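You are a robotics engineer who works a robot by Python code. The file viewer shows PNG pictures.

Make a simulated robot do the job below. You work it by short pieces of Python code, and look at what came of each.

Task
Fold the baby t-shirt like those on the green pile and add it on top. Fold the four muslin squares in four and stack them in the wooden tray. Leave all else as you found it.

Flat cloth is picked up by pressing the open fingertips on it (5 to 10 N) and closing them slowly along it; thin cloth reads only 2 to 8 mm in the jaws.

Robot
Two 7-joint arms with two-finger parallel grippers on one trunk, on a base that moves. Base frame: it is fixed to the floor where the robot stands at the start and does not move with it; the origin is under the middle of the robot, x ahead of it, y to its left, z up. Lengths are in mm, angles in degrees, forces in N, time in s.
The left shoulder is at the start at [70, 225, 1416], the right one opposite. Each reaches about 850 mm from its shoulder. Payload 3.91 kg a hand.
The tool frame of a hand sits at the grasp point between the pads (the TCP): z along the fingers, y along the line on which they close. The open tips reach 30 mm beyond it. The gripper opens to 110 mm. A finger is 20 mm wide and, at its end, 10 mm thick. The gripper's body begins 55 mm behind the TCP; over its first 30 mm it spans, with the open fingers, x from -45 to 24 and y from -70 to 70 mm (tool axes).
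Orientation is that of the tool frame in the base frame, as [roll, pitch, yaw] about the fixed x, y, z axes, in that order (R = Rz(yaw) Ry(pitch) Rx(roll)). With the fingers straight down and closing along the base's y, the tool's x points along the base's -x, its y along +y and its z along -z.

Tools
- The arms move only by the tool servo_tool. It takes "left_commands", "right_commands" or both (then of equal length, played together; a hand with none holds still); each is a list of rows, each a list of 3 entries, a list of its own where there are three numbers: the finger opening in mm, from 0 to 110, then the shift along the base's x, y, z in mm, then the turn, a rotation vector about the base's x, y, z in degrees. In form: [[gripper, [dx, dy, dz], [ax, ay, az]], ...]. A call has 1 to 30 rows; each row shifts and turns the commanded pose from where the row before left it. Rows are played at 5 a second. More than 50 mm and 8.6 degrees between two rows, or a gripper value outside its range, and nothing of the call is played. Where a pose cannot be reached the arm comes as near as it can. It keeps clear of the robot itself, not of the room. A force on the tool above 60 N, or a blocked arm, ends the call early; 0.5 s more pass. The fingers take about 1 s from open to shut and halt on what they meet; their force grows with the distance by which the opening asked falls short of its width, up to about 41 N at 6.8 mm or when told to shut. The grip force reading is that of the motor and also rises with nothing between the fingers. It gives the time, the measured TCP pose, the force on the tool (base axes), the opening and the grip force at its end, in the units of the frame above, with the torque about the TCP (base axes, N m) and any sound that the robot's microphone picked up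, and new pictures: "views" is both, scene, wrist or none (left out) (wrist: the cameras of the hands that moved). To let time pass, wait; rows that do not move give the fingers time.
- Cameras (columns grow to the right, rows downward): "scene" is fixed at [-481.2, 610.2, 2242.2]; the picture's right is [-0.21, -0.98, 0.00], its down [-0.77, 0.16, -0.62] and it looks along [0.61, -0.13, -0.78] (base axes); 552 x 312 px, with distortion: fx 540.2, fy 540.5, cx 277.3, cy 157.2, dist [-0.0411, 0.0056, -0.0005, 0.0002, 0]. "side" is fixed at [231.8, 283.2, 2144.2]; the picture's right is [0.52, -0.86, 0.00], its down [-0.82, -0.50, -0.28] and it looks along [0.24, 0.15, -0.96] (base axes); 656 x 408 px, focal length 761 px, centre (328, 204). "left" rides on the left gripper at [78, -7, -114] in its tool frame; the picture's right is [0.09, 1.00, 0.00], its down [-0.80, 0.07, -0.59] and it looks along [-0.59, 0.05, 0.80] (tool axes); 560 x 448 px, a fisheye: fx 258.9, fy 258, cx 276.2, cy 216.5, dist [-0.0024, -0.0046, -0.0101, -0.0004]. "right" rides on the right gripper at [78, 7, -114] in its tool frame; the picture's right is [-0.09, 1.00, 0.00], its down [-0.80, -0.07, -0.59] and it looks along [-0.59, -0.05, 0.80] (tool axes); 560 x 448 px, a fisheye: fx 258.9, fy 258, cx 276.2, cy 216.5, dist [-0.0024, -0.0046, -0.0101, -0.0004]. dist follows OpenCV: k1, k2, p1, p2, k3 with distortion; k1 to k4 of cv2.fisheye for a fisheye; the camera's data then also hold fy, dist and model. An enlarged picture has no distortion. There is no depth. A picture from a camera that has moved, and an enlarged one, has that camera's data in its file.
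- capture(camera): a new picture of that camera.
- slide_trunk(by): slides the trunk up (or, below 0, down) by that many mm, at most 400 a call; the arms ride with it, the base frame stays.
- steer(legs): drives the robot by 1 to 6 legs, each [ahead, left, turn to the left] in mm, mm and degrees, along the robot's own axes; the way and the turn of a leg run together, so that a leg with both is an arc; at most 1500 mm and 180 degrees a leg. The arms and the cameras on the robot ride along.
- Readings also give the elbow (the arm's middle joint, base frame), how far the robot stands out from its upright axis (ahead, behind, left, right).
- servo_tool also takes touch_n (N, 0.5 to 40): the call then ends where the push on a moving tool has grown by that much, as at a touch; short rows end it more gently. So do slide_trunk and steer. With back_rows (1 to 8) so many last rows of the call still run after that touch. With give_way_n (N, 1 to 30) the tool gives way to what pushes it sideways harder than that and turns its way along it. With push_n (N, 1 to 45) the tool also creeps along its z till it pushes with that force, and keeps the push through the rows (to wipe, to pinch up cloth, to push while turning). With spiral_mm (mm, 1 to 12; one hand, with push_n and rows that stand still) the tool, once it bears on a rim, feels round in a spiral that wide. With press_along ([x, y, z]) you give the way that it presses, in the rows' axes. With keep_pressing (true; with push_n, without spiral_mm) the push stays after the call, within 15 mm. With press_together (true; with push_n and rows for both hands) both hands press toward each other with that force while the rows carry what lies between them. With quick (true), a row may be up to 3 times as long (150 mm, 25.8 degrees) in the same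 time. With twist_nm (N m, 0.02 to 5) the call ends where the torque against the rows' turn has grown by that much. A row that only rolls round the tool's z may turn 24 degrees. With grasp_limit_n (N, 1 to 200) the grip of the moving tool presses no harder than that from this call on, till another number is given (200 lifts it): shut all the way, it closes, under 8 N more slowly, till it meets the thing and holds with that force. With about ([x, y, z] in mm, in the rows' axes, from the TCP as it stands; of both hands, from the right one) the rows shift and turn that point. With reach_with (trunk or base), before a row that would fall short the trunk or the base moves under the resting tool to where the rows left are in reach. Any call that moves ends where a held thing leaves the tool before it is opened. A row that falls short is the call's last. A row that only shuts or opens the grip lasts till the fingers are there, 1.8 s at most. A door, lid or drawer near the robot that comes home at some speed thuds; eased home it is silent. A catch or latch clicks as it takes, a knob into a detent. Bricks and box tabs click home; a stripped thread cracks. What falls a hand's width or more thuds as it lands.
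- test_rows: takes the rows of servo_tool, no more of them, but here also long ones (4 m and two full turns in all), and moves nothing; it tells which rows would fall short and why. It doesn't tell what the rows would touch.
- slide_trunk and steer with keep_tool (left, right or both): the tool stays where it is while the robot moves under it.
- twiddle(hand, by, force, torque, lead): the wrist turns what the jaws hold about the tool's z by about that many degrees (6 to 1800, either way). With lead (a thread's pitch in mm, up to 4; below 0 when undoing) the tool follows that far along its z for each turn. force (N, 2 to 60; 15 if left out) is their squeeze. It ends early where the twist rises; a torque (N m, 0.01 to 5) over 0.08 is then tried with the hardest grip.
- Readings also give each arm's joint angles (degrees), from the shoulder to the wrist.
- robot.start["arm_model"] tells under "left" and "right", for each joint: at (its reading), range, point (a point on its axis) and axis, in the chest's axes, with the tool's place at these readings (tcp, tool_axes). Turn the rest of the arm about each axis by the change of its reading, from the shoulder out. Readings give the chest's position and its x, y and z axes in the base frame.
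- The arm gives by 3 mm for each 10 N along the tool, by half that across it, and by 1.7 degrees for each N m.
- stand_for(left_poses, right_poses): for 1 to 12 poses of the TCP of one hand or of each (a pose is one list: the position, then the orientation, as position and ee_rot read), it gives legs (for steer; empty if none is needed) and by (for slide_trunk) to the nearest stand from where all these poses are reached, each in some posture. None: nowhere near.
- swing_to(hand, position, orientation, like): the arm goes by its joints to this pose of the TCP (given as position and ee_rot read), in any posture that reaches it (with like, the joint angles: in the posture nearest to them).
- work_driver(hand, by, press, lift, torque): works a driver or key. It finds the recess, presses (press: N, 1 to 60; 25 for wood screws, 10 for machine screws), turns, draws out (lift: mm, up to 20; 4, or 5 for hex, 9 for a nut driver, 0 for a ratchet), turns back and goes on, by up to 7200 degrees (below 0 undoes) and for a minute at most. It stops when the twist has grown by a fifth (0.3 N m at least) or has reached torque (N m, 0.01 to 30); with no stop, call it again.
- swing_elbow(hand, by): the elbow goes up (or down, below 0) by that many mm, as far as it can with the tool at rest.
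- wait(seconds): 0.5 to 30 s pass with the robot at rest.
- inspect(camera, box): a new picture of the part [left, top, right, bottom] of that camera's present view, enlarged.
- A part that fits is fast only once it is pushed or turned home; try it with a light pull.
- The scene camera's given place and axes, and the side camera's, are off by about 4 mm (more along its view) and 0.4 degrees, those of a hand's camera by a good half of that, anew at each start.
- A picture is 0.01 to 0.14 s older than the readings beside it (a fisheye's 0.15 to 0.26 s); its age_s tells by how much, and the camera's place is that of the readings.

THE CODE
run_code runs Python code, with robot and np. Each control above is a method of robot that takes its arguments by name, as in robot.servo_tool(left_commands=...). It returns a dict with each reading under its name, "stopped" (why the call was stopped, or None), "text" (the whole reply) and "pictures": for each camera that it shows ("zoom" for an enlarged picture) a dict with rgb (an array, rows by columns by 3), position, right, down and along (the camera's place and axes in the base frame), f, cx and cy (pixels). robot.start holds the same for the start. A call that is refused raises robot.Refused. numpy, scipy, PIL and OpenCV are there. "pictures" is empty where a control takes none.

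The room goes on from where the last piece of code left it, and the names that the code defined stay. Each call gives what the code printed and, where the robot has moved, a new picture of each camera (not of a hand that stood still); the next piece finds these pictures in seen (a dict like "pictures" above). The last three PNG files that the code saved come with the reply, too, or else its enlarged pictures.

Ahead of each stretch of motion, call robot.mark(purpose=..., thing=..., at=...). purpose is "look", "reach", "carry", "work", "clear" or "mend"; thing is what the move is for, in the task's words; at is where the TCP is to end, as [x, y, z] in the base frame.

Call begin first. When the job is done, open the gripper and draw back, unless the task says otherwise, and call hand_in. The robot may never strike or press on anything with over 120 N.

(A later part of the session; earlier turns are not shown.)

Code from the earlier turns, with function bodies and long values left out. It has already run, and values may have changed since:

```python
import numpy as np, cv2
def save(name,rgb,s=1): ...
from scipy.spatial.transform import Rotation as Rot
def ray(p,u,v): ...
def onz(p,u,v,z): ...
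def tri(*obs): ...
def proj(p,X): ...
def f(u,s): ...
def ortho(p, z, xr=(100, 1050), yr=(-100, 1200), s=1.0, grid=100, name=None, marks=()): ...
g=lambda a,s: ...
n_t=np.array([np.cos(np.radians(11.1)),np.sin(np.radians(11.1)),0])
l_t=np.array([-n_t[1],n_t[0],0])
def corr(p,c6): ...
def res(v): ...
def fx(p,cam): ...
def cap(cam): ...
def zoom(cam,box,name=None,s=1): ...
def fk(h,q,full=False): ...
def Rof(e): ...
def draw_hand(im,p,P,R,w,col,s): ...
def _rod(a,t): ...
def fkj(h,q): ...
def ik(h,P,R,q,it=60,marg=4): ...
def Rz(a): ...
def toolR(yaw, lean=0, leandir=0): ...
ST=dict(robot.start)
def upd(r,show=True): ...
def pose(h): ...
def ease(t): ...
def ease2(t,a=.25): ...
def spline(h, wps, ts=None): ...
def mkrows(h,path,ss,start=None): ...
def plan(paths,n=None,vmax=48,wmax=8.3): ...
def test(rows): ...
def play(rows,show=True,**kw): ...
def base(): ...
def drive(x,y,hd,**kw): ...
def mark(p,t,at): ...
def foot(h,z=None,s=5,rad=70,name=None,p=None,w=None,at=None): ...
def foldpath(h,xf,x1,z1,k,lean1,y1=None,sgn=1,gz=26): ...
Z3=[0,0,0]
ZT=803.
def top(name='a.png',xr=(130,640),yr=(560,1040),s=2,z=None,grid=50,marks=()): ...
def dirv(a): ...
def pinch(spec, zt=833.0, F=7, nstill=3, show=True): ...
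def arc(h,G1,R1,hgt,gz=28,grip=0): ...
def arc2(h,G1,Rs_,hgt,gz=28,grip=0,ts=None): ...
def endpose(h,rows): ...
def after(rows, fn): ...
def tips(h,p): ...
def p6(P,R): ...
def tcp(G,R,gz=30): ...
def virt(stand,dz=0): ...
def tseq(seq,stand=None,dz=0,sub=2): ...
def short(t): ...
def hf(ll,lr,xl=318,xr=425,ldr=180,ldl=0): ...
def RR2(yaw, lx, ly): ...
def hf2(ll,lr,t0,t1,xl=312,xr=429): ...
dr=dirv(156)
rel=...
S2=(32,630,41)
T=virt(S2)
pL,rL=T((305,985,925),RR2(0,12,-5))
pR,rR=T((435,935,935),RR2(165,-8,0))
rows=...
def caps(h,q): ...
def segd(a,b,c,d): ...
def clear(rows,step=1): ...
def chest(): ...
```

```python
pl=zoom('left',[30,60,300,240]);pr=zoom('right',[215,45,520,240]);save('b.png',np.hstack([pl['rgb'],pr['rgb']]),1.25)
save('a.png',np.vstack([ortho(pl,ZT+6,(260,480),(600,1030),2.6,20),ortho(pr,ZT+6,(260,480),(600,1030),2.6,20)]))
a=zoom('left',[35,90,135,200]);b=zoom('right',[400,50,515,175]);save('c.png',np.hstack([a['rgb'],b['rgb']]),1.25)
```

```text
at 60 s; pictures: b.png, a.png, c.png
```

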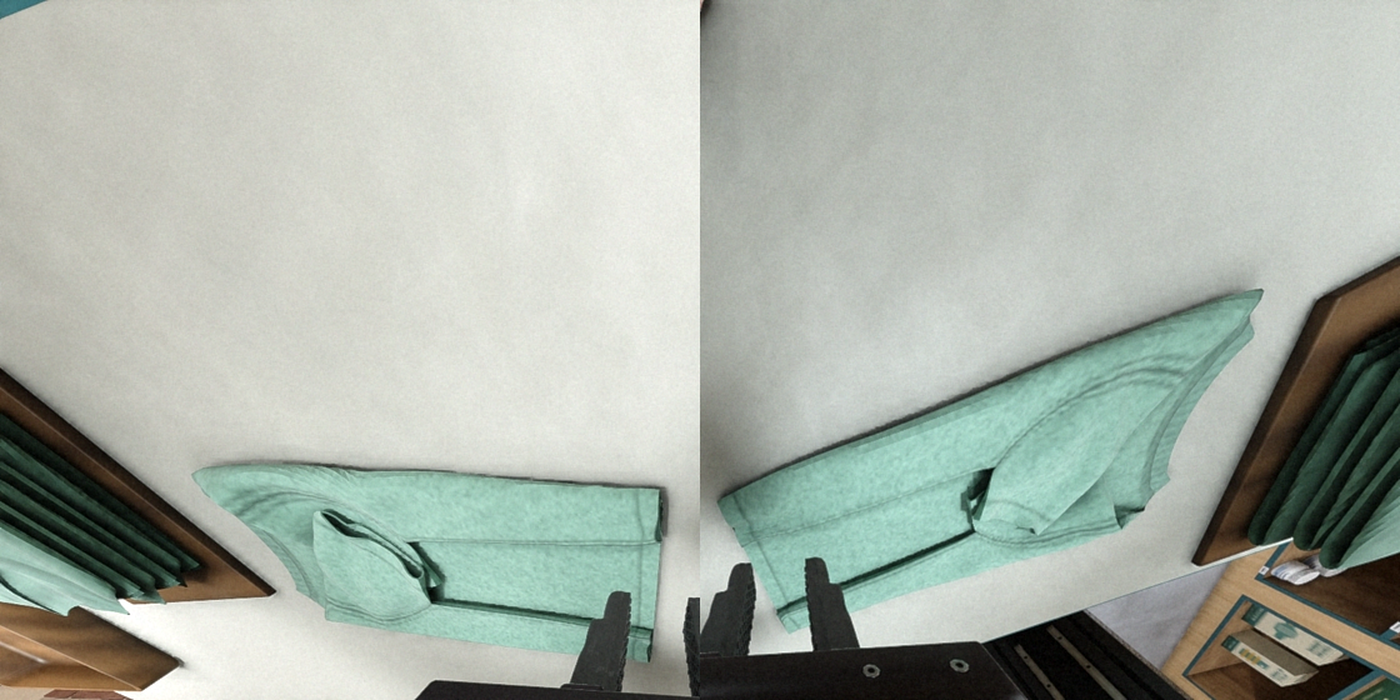

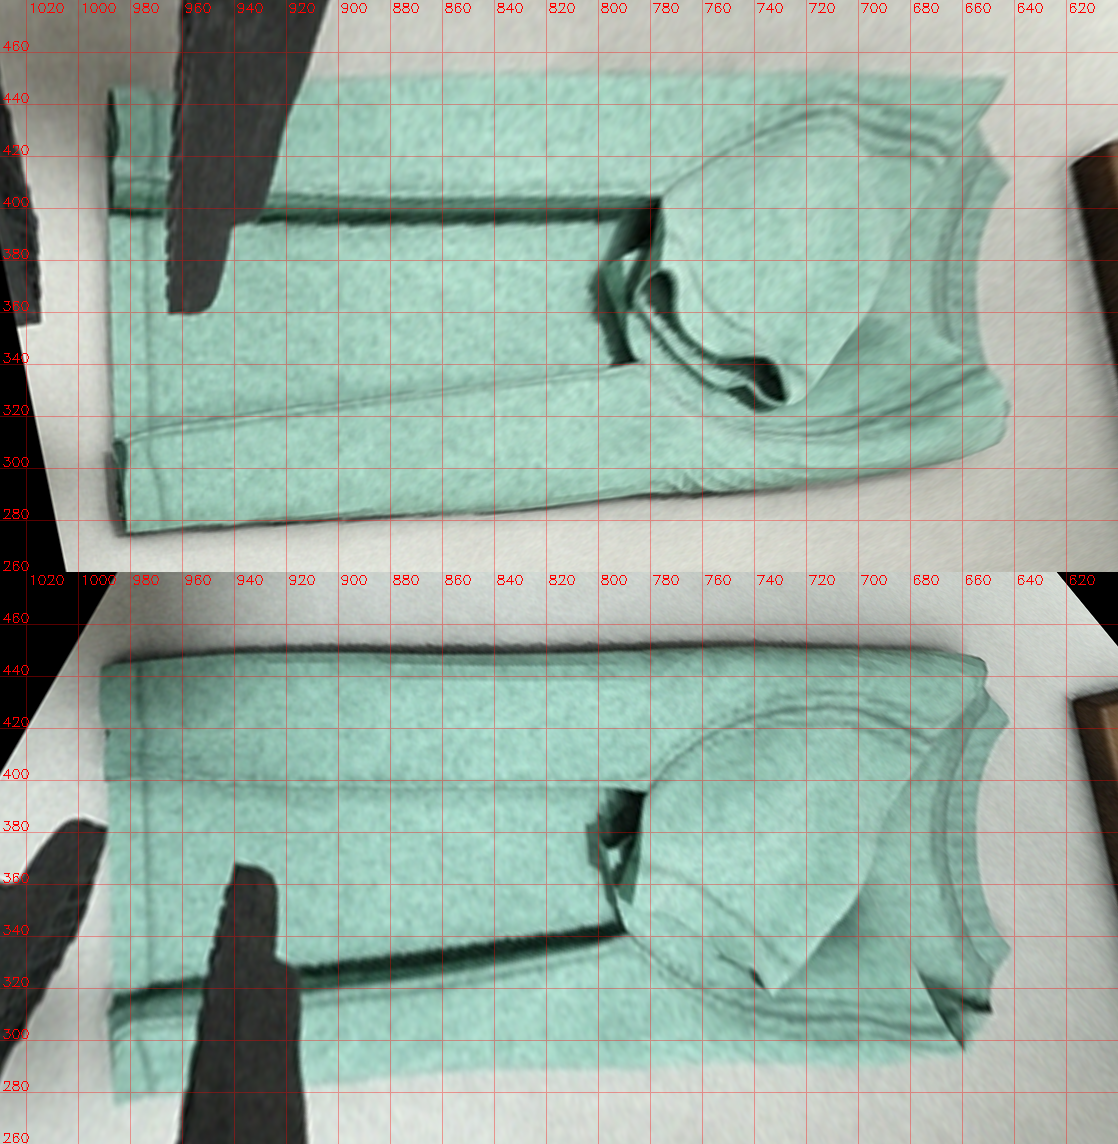

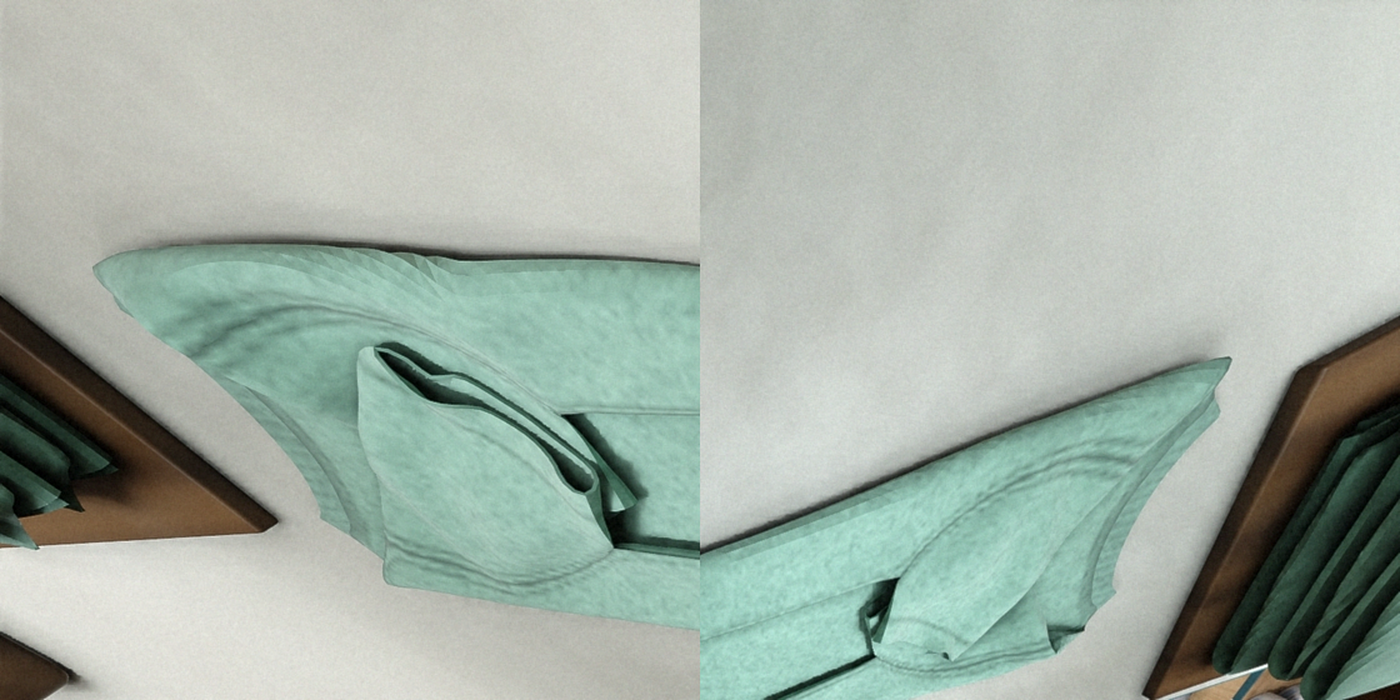

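```python
RLn=RR2(0,10,-6);RRf=RR2(180,-7,-6)
GL=np.array([298,975,808.]);GRt=np.array([429,979,807.])
mark('reach','baby t-shirt',tcp(GL,RLn))
rows=plan({'left':spline('left',[(tcp(GL+[0,0,20],RLn),RLn,26)]),'right':spline('right',[(tcp(GRt+[0,0,20],RRf),RRf,26)])})
clear(rows)
if test(rows): play(rows)
save('a.png',np.hstack([foot('left',z=ZT+5),foot('right',z=ZT+5)]))
```

```text
least clearance (46, 2, 'j6', 'j5') ik err 0.002
2 rows: every row is in reach
t=61.6 stop=None
 l p=[292.8, 979.0, 857.5] rot=[-173.9, 10.1, -179.7] F=[0.4, 0.4, 0.9] w=26.9 gf=0.1 q=[67.4, 36.2, -97.3, 98.8, -59.6, -18.4, 104.1] el=[-2.0, 1123.0, 1205.0]
 r p=[432.4, 983.0, 856.4] rot=[173.9, 7.1, -0.3] F=[-0.2, -0.1, 1.9] w=27.2 gf=0.1 q=[84.8, -8.8, -133.2, 46.7, -57.3, 31.6, 15.3] el=[409.0, 752.0, 1264.0]
 | left joints allow a turn about the tool's z of: [300.0, -80.0] / right joints allow a turn about the tool's z of: [190.0, -200.0]
at 62 s; pictures: scene, right, left, side, a.png
```

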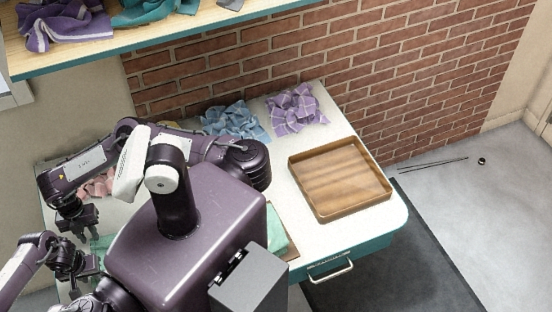

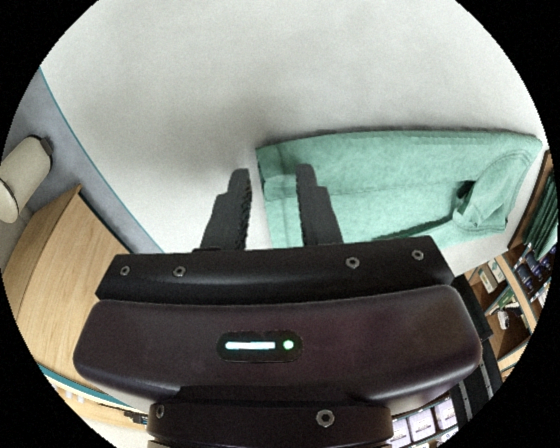

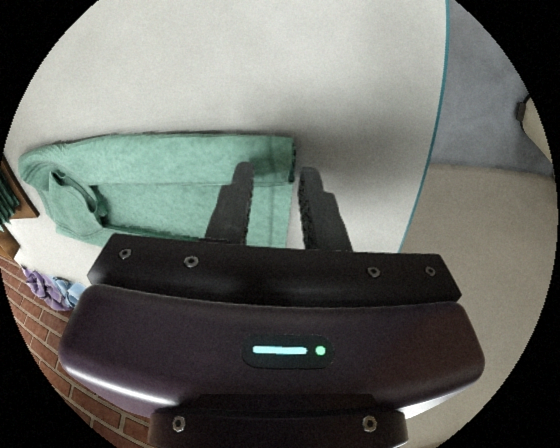

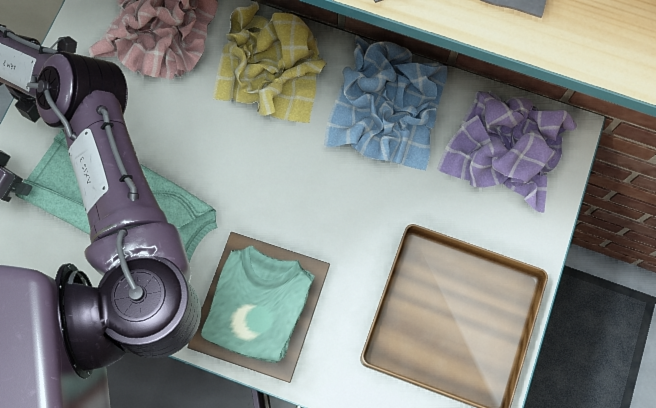

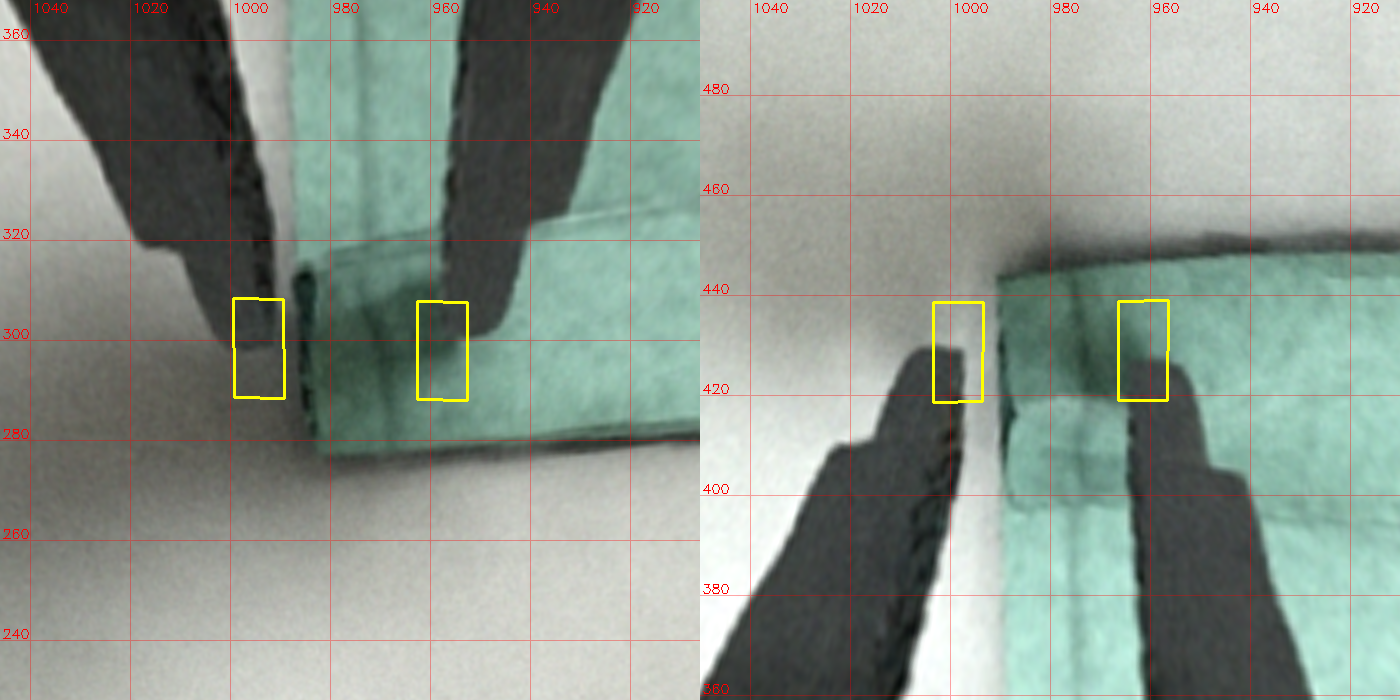

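```python
PL=tcp([297,974,807],pose('left')[1]);PR=tcp([428,977.5,806],pose('right')[1])
mark('reach','baby t-shirt',PL)
r=pinch({'left':(PL[:2],(0,-9)),'right':(PR[:2],(0,-9))},zt={'left':PL[2],'right':PR[2]},nstill=3)
a=zoom('left',[200,110,350,260]);b=zoom('right',[200,110,350,260]);save('b.png',np.hstack([a['rgb'],b['rgb']]),1.2)
save('a.png',np.vstack([ortho(cap('left'),ZT+3,(260,480),(600,1030),2.6,20),ortho(cap('right'),ZT+3,(260,480),(600,1030),2.6,20)]))
for h in('left','right'):P,R=pose(h);print(P+R[:,2]*30)
```

```text
t=67.0 stop=None
 l p=[292.5, 966.7, 833.9] rot=[-173.7, 10.3, -179.4] F=[1.2, 2.8, 5.1] w=3.2 gf=41.0 q=[64.4, 34.5, -98.1, 96.6, -56.6, -20.2, 102.8] el=[2.0, 1117.0, 1190.0]
 r p=[430.6, 971.3, 833.2] rot=[174.2, 6.8, 0.0] F=[-0.6, 2.7, 7.3] w=3.5 gf=27.8 q=[80.8, -6.9, -129.2, 45.9, -59.2, 25.9, 11.7] el=[414.0, 744.0, 1244.0]
 | left joints allow a turn about the tool's z of: [300.0, -80.0] / right joints allow a turn about the tool's z of: [190.0, -200.0]
[297.8658537  963.4639833  804.56170063]
[427.06606528 968.26831108 803.56353314]
at 67 s; pictures: scene, right, left, side, b.png, a.png
```

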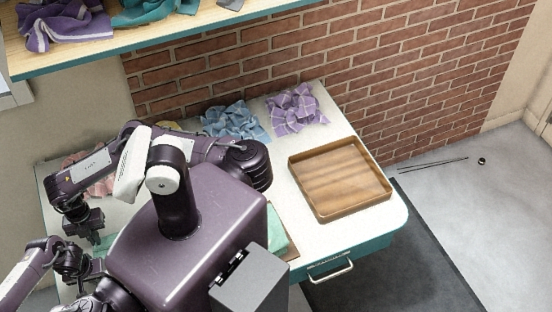

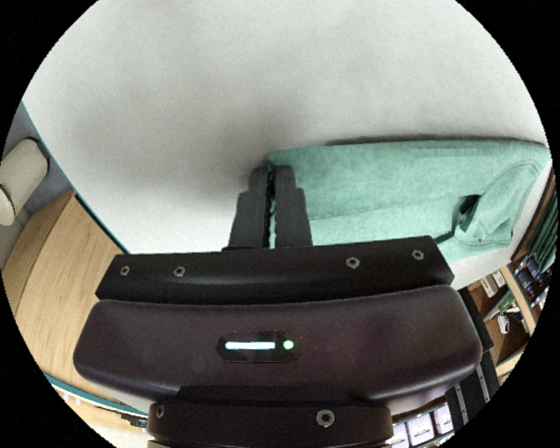

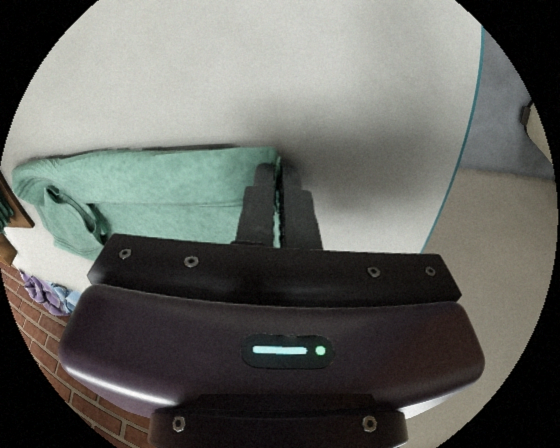

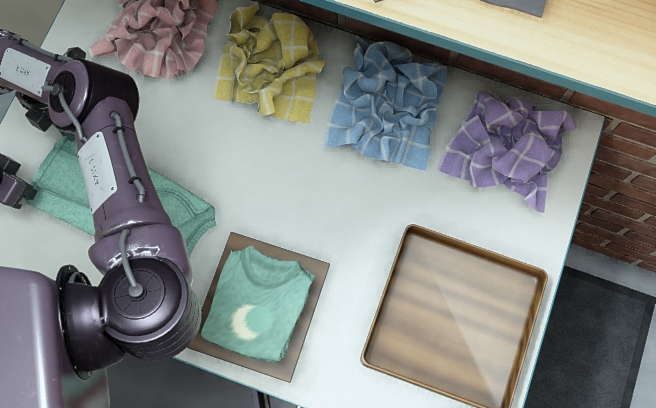

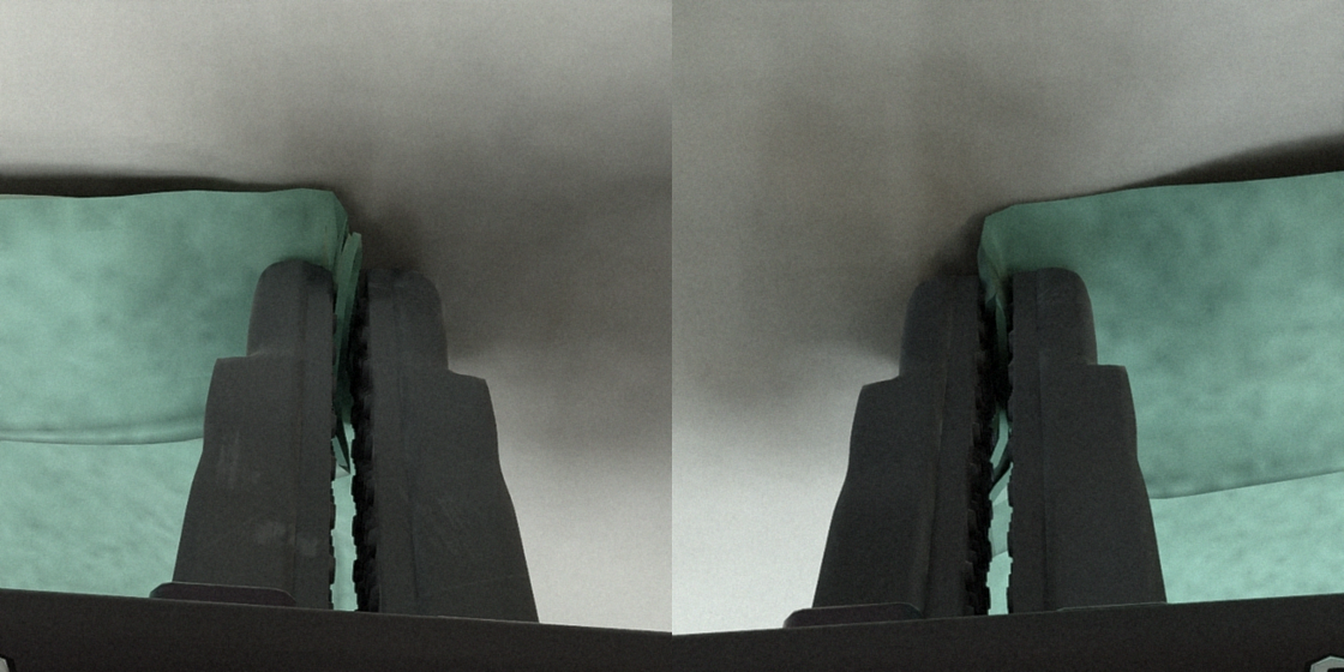

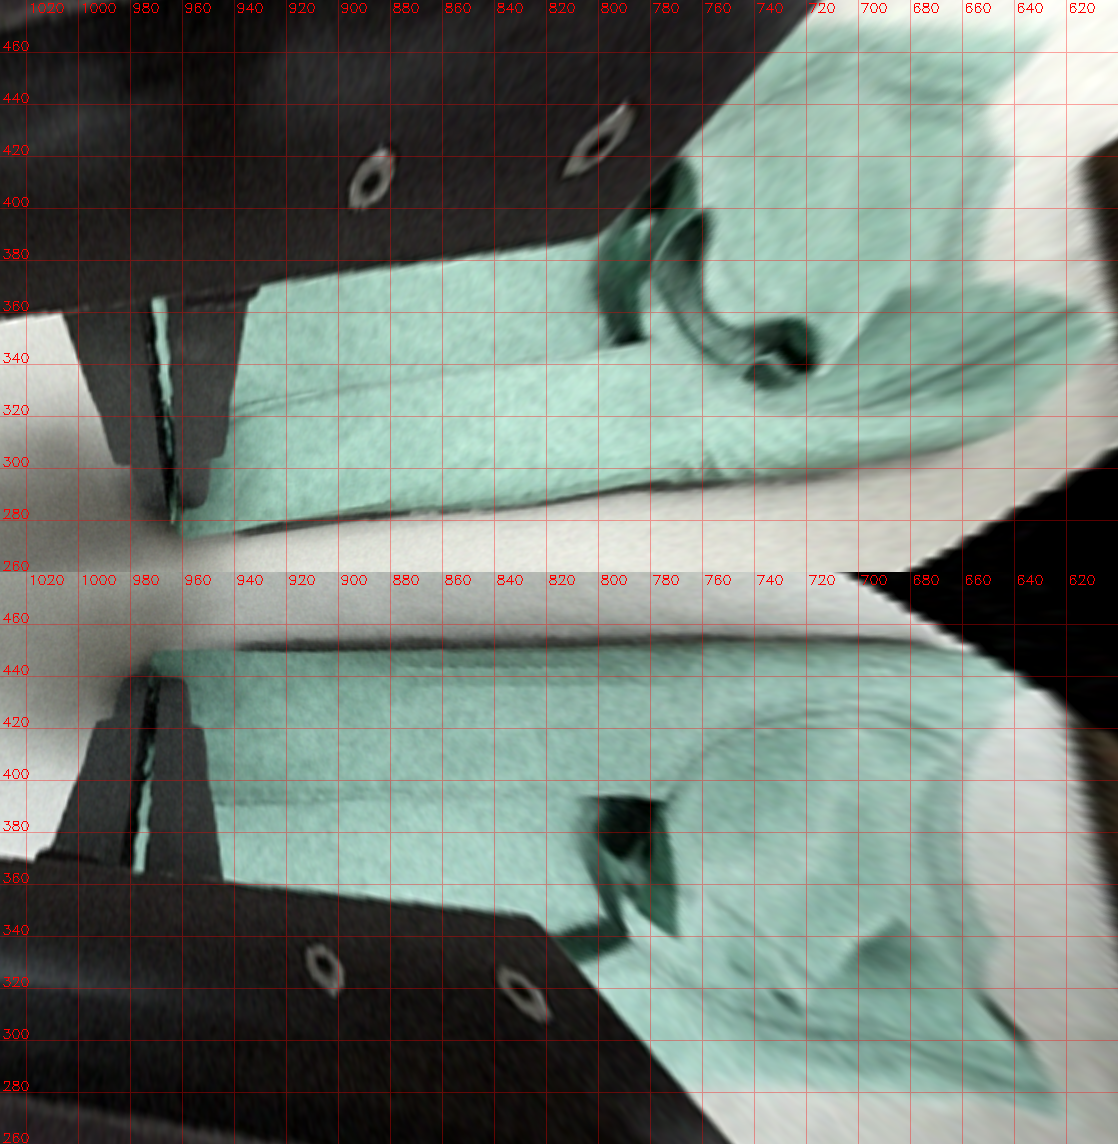

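```python
ZT=802.
mark('work','baby t-shirt',[310,675,855])
for t1 in (12,6,0):
    rows=plan({'left':arc('left',[314,676,825],RR2(0,12,t1),118),'right':arc('right',[428,676,825],RR2(180,-9,t1),118)},n=18)
    c=clear(rows)
    if test(rows) and c>15: play(rows);break
a=zoom('left',[150,60,450,260]);b=zoom('right',[100,60,400,260]);save('b.png',np.hstack([a['rgb'],b['rgb']]),1.2)
top();
```

```text
least clearance (53, 9, 'j5', 'j5') ik err 0.032
18 rows: left hand would fall short: row 14, 15, 16, 17, 18 (row 14: the arm would meet the robot's body; short by 19.0 mm and 1.0 degrees; another posture of the arm reaches the last pose; with reach_with the robot looks for a place from which the rows are in reach)
least clearance (51, 10, 'j5', 'j5') ik err 0.001
18 rows: left hand would fall short: row 16 (row 16: the arm would meet the robot's body; short by 13.0 mm and 0.0 degrees; another posture of the arm reaches the last pose; with reach_with the robot looks for a place from which the rows are in reach)
least clearance (49, 11, 'j5', 'j5') ik err 0.002
18 rows: every row is in reach
t=71.6 stop=None
 l p=[307.4, 675.5, 850.2] rot=[-180.0, 11.7, -179.9] F=[2.0, -0.2, 1.2] w=3.2 gf=40.1 q=[64.1, -13.8, -110.7, 91.1, -70.2, -36.0, 151.5] el=[181.0, 951.0, 1174.0]
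 r p=[433.0, 675.2, 850.6] rot=[179.8, 9.3, -0.3] F=[0.3, -1.9, 0.5] w=3.5 gf=28.2 q=[84.5, 57.3, -124.7, 113.1, -53.6, -8.1, 3.1] el=[524.0, 447.0, 1278.0]
 | left joints allow a turn about the tool's z of: [60.0, -40.0] / right joints allow a turn about the tool's z of: [170.0, -180.0]
at 72 s; pictures: scene, right, left, side, b.png, a.png
```

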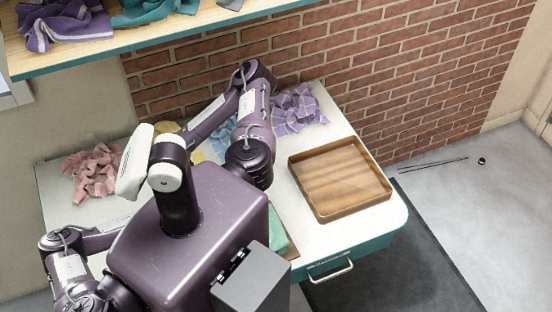

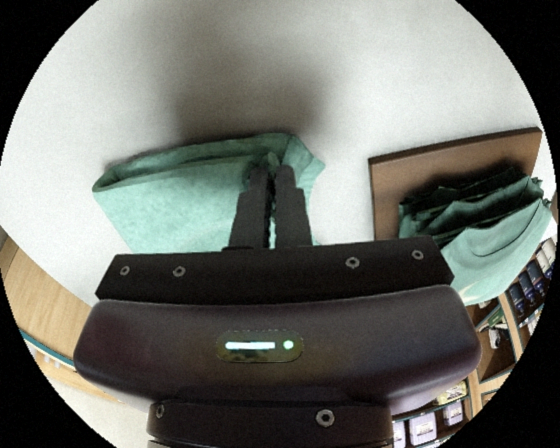

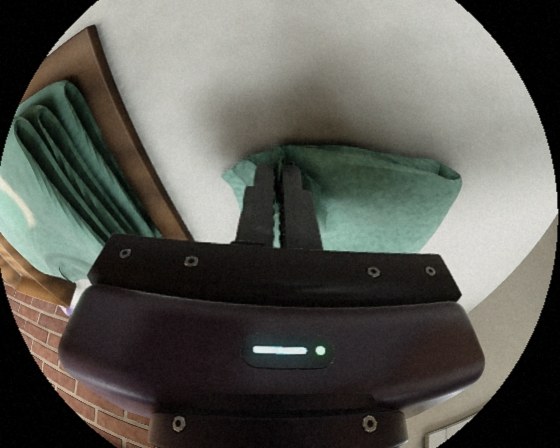

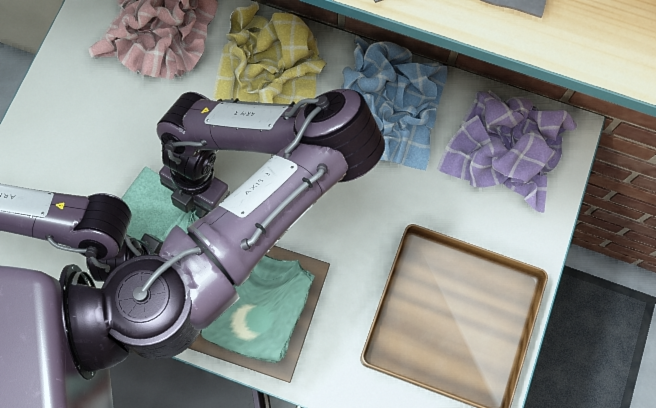

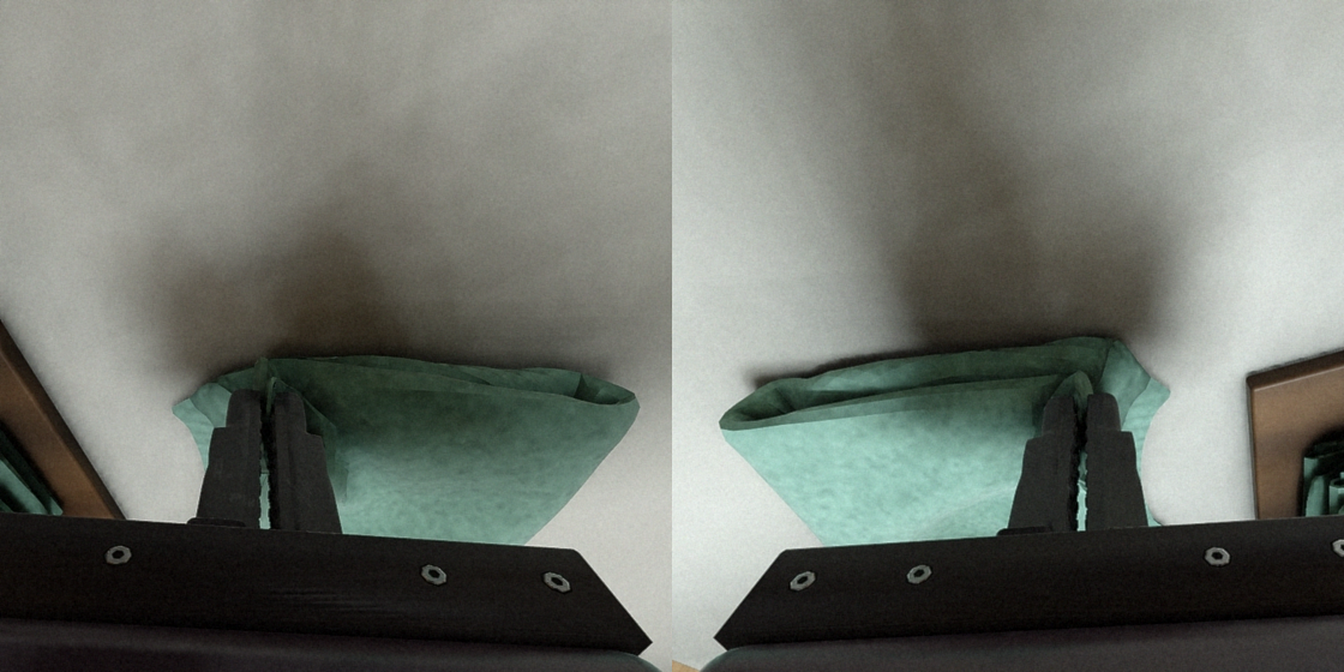

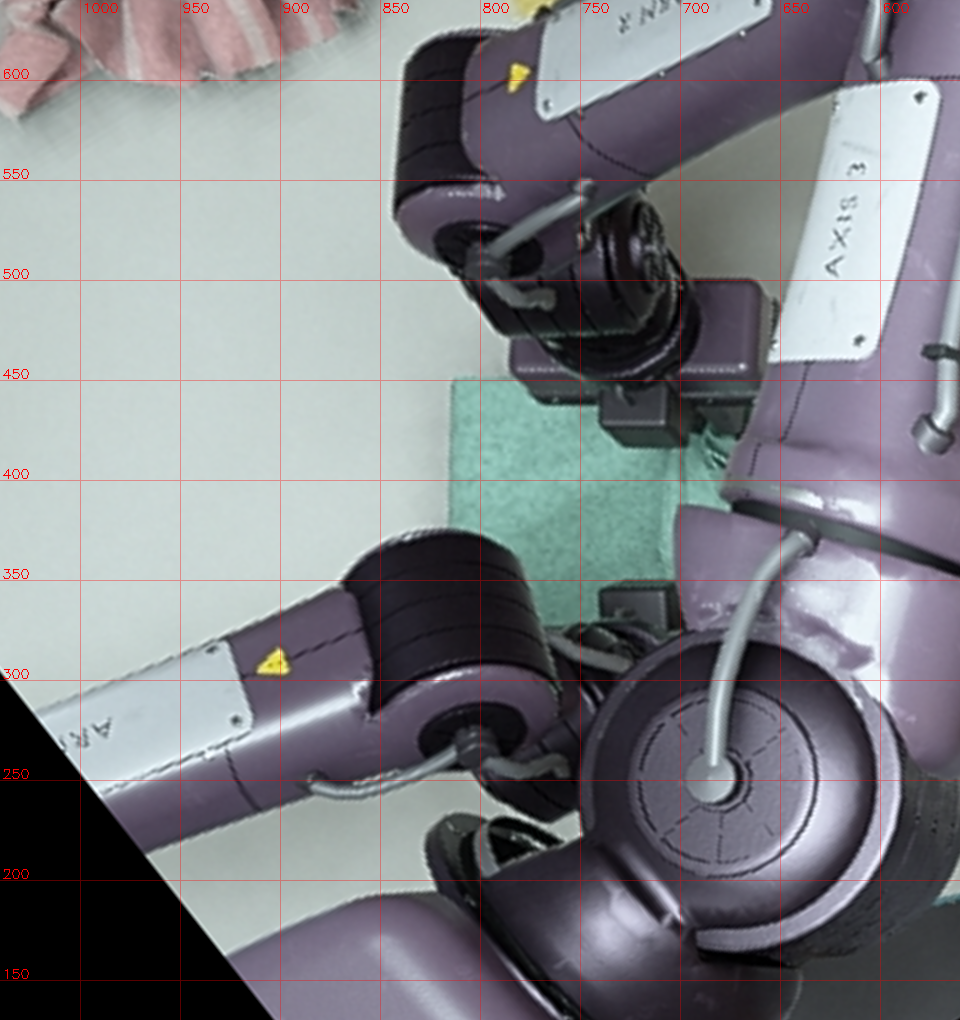

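```python
TH=11.1
def uv(u,v,z=0): return n_t*u+l_t*v+np.array([0,0,z],float)
def touv(P): P=np.asarray(P,float);return np.array([P@n_t,P@l_t,P[2]]).round(1)
def pairpose(c,ang,half,ll,lr,t):
    # c: middle between the tips; ang: turn of the pair from its pinch attitude
    Rr=Rz(ang);out=[]
    for sx,R in((-1,RR2(0,ll,t)),(1,RR2(180,-lr,t))):
        R=Rr@R;out.append((tcp(np.array(c,float)+Rr@[sx*half,0,0],R),R))
    return out
A=TH-90
keys=[((371,660,840),0,0),((371,660,803),0,0),((371,675,900),-5,0),((350,640,1010),-25,8),(uv(360,480,1030),-60,15),(uv(345,415,1020),A,15),(uv(420,415,975),A,5),(uv(468,415,890),A,-8)]
ps=[pairpose(c,a,58,11,11,t) for c,a,t in keys]
seq={'left':[p[0] for p in ps],'right':[p[1] for p in ps]}
for stand,dz in[((-60,500,14),0),((-90,480,14),0),((-90,480,14),80),((-60,460,20),60),((-110,500,11),50)]:
    print(stand,dz,short(tseq(seq,stand,dz)))
```

```text
(-60, 500, 14) 0 right hand: row 11, 12 (row 11: joint 4, 5 at its end; short by 26.0 mm and 7.0 degrees
(-90, 480, 14) 0 right hand: row 2, 3, 4, 5, 12 (row 2: the arm would meet the robot's body; short by 14.0 mm and 1.0 degrees
(-90, 480, 14) 80 left hand: row 16 (row 16: the arm would meet the other arm; short by 23.0 mm and 3.0 degrees || right hand: row 2, 3, 4, 5, 6, 7, 8, 9, 10, 11, 12, 13, 14, 15, 16 (row 2: the arm would meet the robot's body; short by 22.0 mm and 2.0 degrees
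(-60, 460, 20) 60 right hand: row 3, 4, 12 (row 3: the arm would meet the robot's body; short by 13.0 mm and 0.0 degrees
(-110, 500, 11) 50 left hand: row 16 (row 16: the arm would meet the other arm; short by 24.0 mm and 3.0 degrees || right hand: row 2, 3, 4, 5, 6, 7, 8, 9, 10, 11, 12, 13, 14, 15, 16 (row 2: the arm would meet the robot's body; short by 22.0 mm and 2.0 degrees
at 72 s; pictures: scene, side
```

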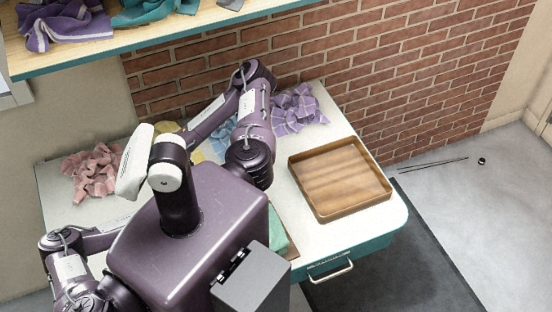

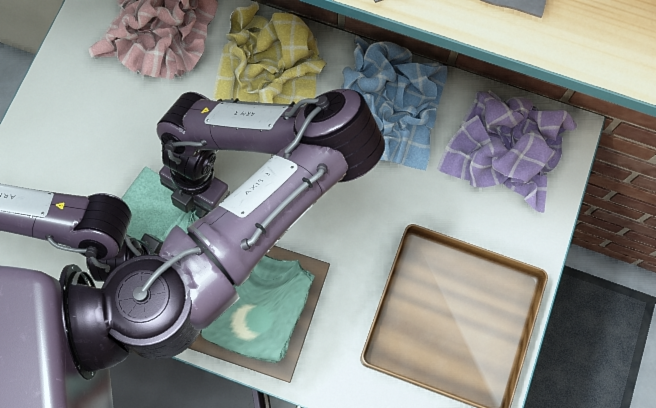

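```python
def mkseq(keys,half=58,ll=11,lr=11):
    ps=[pairpose(c,a,half,ll,lr,t) for c,a,t in keys];return {'left':[p[0] for p in ps],'right':[p[1] for p in ps]}
for ll in(11,6):
    print(short(tseq(mkseq([((371,665,823),0,0),((371,648,823),0,0),((371,645,845),0,0),((371,660,845),0,0),((371,660,803),0,0),((371,678,803),0,0),((371,715,890),0,0),((375,780,1010),0,0)],ll=ll))))
keys2=[(uv(380,470,1030),-50,10),(uv(345,415,1020),A,15),(uv(420,415,975),A,5),(uv(468,415,890),A,-8)]
for stand,dz in[((-110,450,11),0),((-110,450,11),80),((-90,420,11),80),((-120,500,11),80)]:
    print(stand,dz,short(tseq(mkseq(keys2,ll=13,lr=13),stand,dz,sub=3)))
```

```text
left hand: row 6 (row 6: the arm would meet the robot's body; short by 8.0 mm and 0.0 degrees
left hand: row 3, 4, 5, 6, 7 (row 3: the arm would meet the robot's body; short by 5.0 mm and 0.0 degrees
(-110, 450, 11) 0 every row is in reach
(-110, 450, 11) 80 every row is in reach
(-90, 420, 11) 80 every row is in reach
(-120, 500, 11) 80 every row is in reach
at 72 s; pictures: scene, side
```

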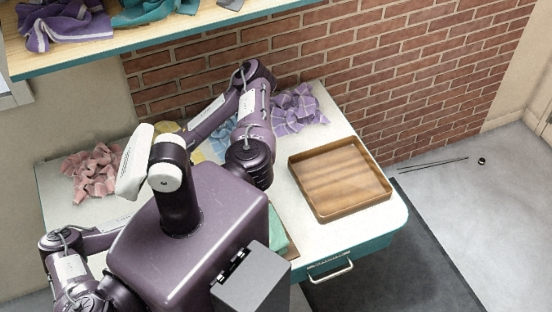

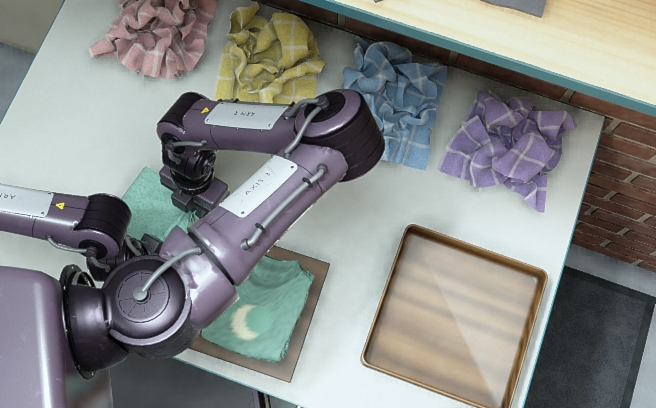

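```python
mark('work','baby t-shirt',[308,660,870])
rl=[[7,Z3,Z3],[12,[0,-2,-1],Z3],[13,[0,-8,-1],Z3],[13,[0,-10,0],Z3],[14,[0,-8,3],Z3]]
rel={'left':rl,'right':rl}
pp=pairpose((371,660,843),0,57,11,10,-3)
rows=after(rel,lambda:plan({'left':spline('left',[(pp[0][0]+[0,-7,-4],pp[0][1],24),(pp[0][0],None,38)]),'right':spline('right',[(pp[1][0]+[0,-7,-4],pp[1][1],24),(pp[1][0],None,38)])},n=4))
if test(rows): play(rows)
a=zoom('left',[150,60,450,260]);b=zoom('right',[100,60,400,260]);save('b.png',np.hstack([a['rgb'],b['rgb']]),1.2)
save('a.png',np.hstack([foot('left',z=ZT+8),foot('right',z=ZT+8)]))
```

```text
9 rows: every row is in reach
t=74.3 stop=None
 l p=[308.6, 661.1, 872.7] rot=[-177.4, 10.8, -179.9] F=[1.8, -1.0, 0.7] w=38.4 gf=0.1 q=[57.4, -11.8, -101.2, 91.6, -77.9, -40.4, 148.3] el=[166.0, 949.0, 1145.0]
 r p=[433.1, 660.7, 872.1] rot=[177.2, 10.1, -0.4] F=[0.9, -2.4, -0.5] w=37.4 gf=0.1 q=[84.4, 60.7, -120.0, 115.7, -61.1, -6.8, 3.5] el=[520.0, 430.0, 1279.0]
 | left joints allow a turn about the tool's z of: [110.0, -30.0] / right joints allow a turn about the tool's z of: [170.0, -180.0]
at 74 s; pictures: scene, right, left, side, b.png, a.png
```

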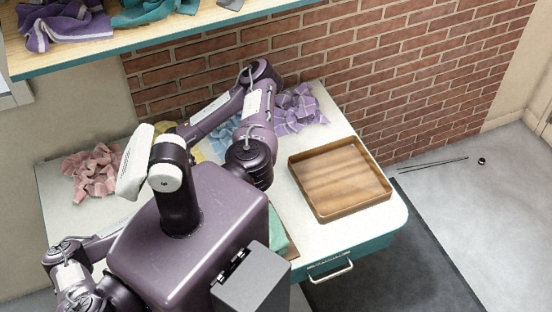

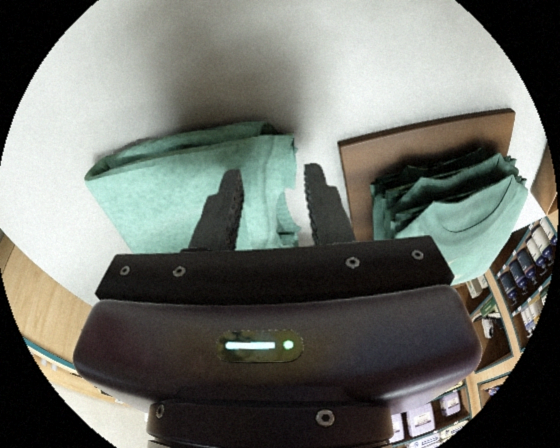

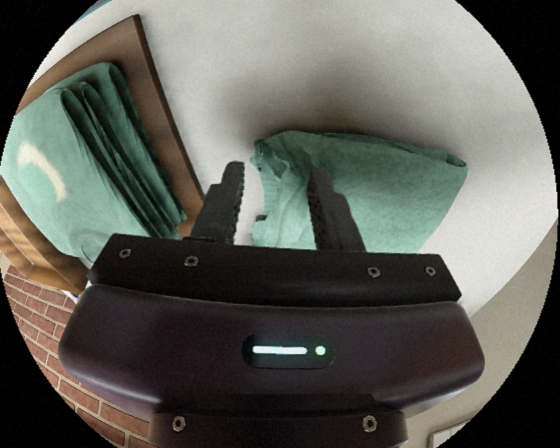

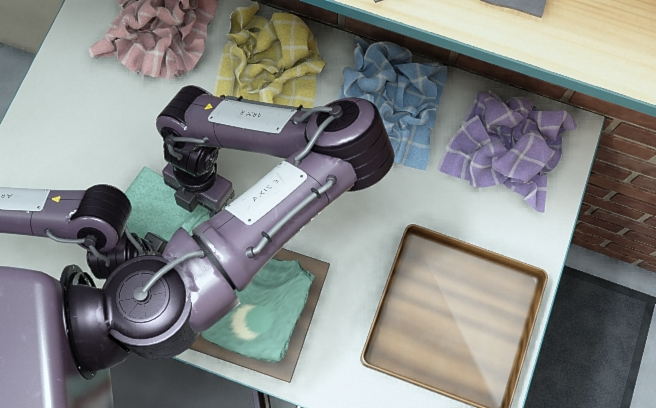

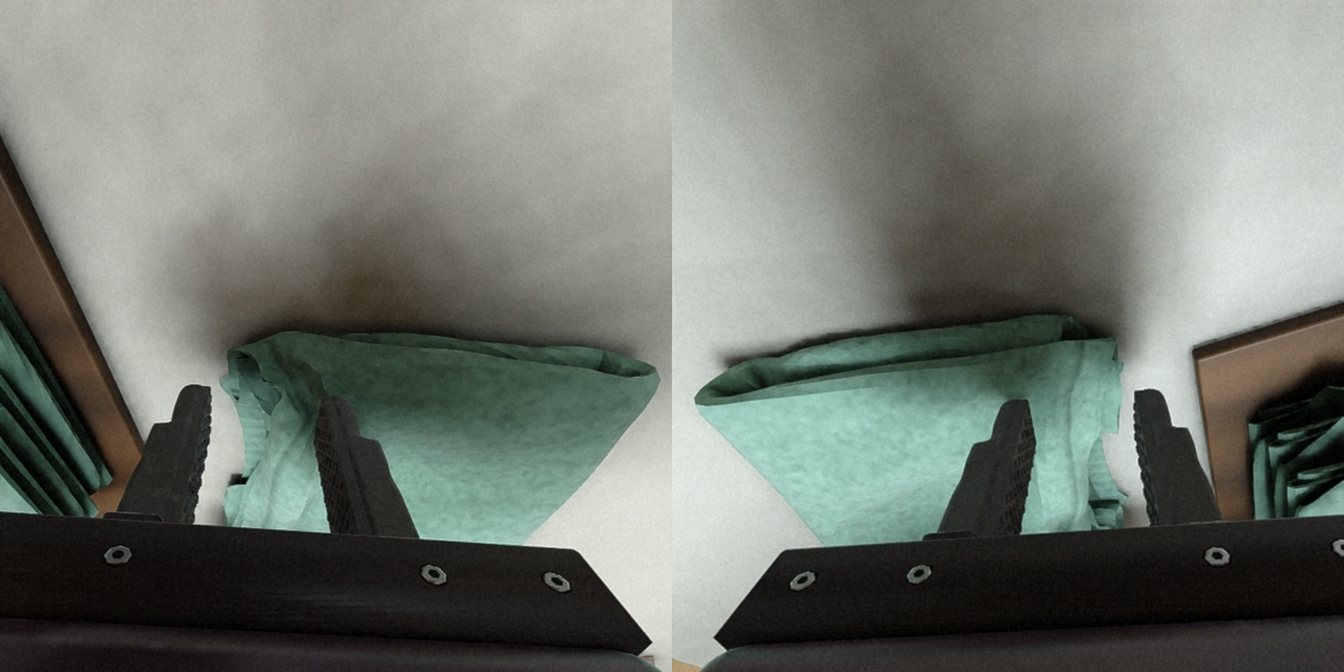

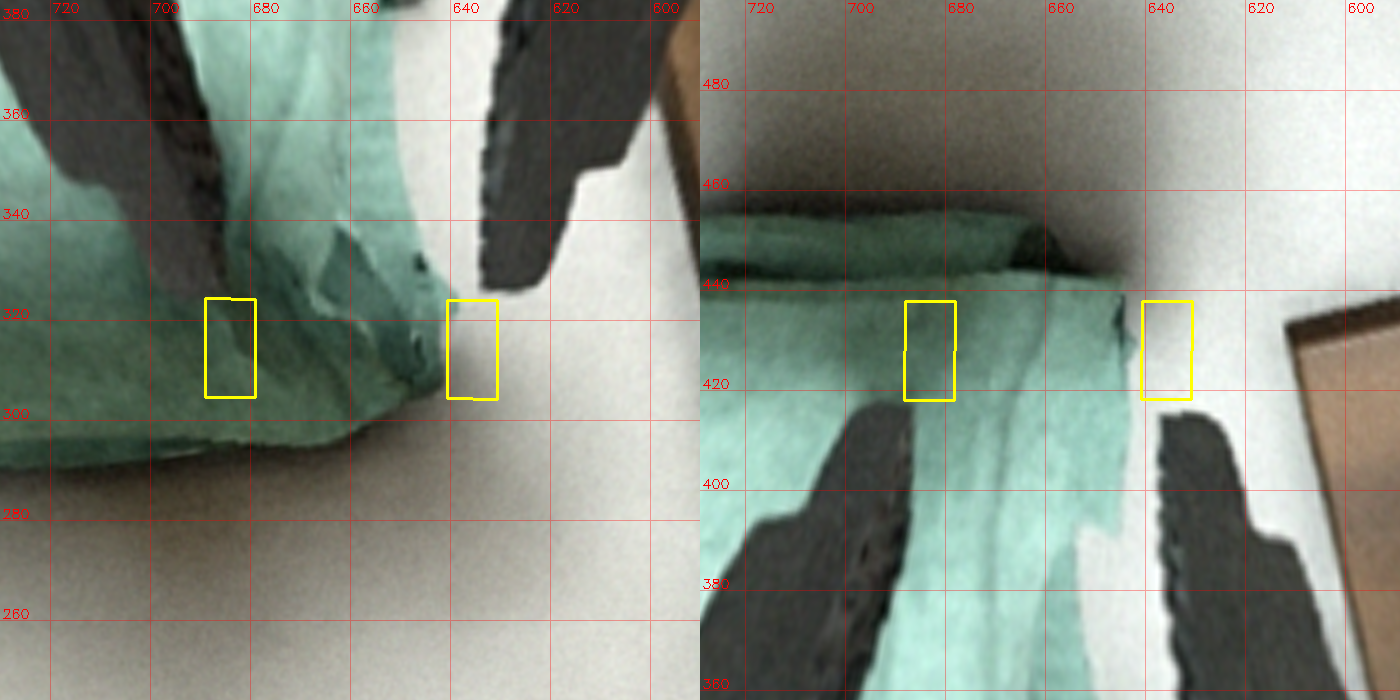

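```python
PL=tcp([316,658,805.5],pose('left')[1]);PR=tcp([427,660,805.5],pose('right')[1])
mark('reach','baby t-shirt',PL)
r=pinch({'left':(PL[:2],(0,14)),'right':(PR[:2],(0,14))},zt={'left':PL[2],'right':PR[2]},nstill=3,F=8)
a=zoom('left',[200,110,350,260]);b=zoom('right',[200,110,350,260]);save('b.png',np.hstack([a['rgb'],b['rgb']]),1.2)
for h in('left','right'):P,R=pose(h);print(P+R[:,2]*30)
```

```text
t=78.8 stop=None
 l p=[310.4, 672.0, 838.2] rot=[-177.0, 11.1, 180.0] F=[0.2, -2.1, 9.2] w=3.5 gf=41.7 q=[55.6, -8.9, -104.4, 88.9, -69.5, -41.2, 140.3] el=[153.0, 958.0, 1135.0]
 r p=[432.2, 676.0, 837.8] rot=[177.1, 10.2, 0.0] F=[-0.6, -5.2, 9.9] w=4.8 gf=41.3 q=[79.2, 54.8, -119.7, 108.9, -57.3, -7.5, 2.3] el=[524.0, 458.0, 1260.0]
 | left joints allow a turn about the tool's z of: [100.0, -200.0] / right joints allow a turn about the tool's z of: [170.0, -180.0]
[316.16774366 670.42992131 808.8015649 ]
[426.89426126 674.4822118  808.31194385]
at 79 s; pictures: scene, right, left, side, b.png
```

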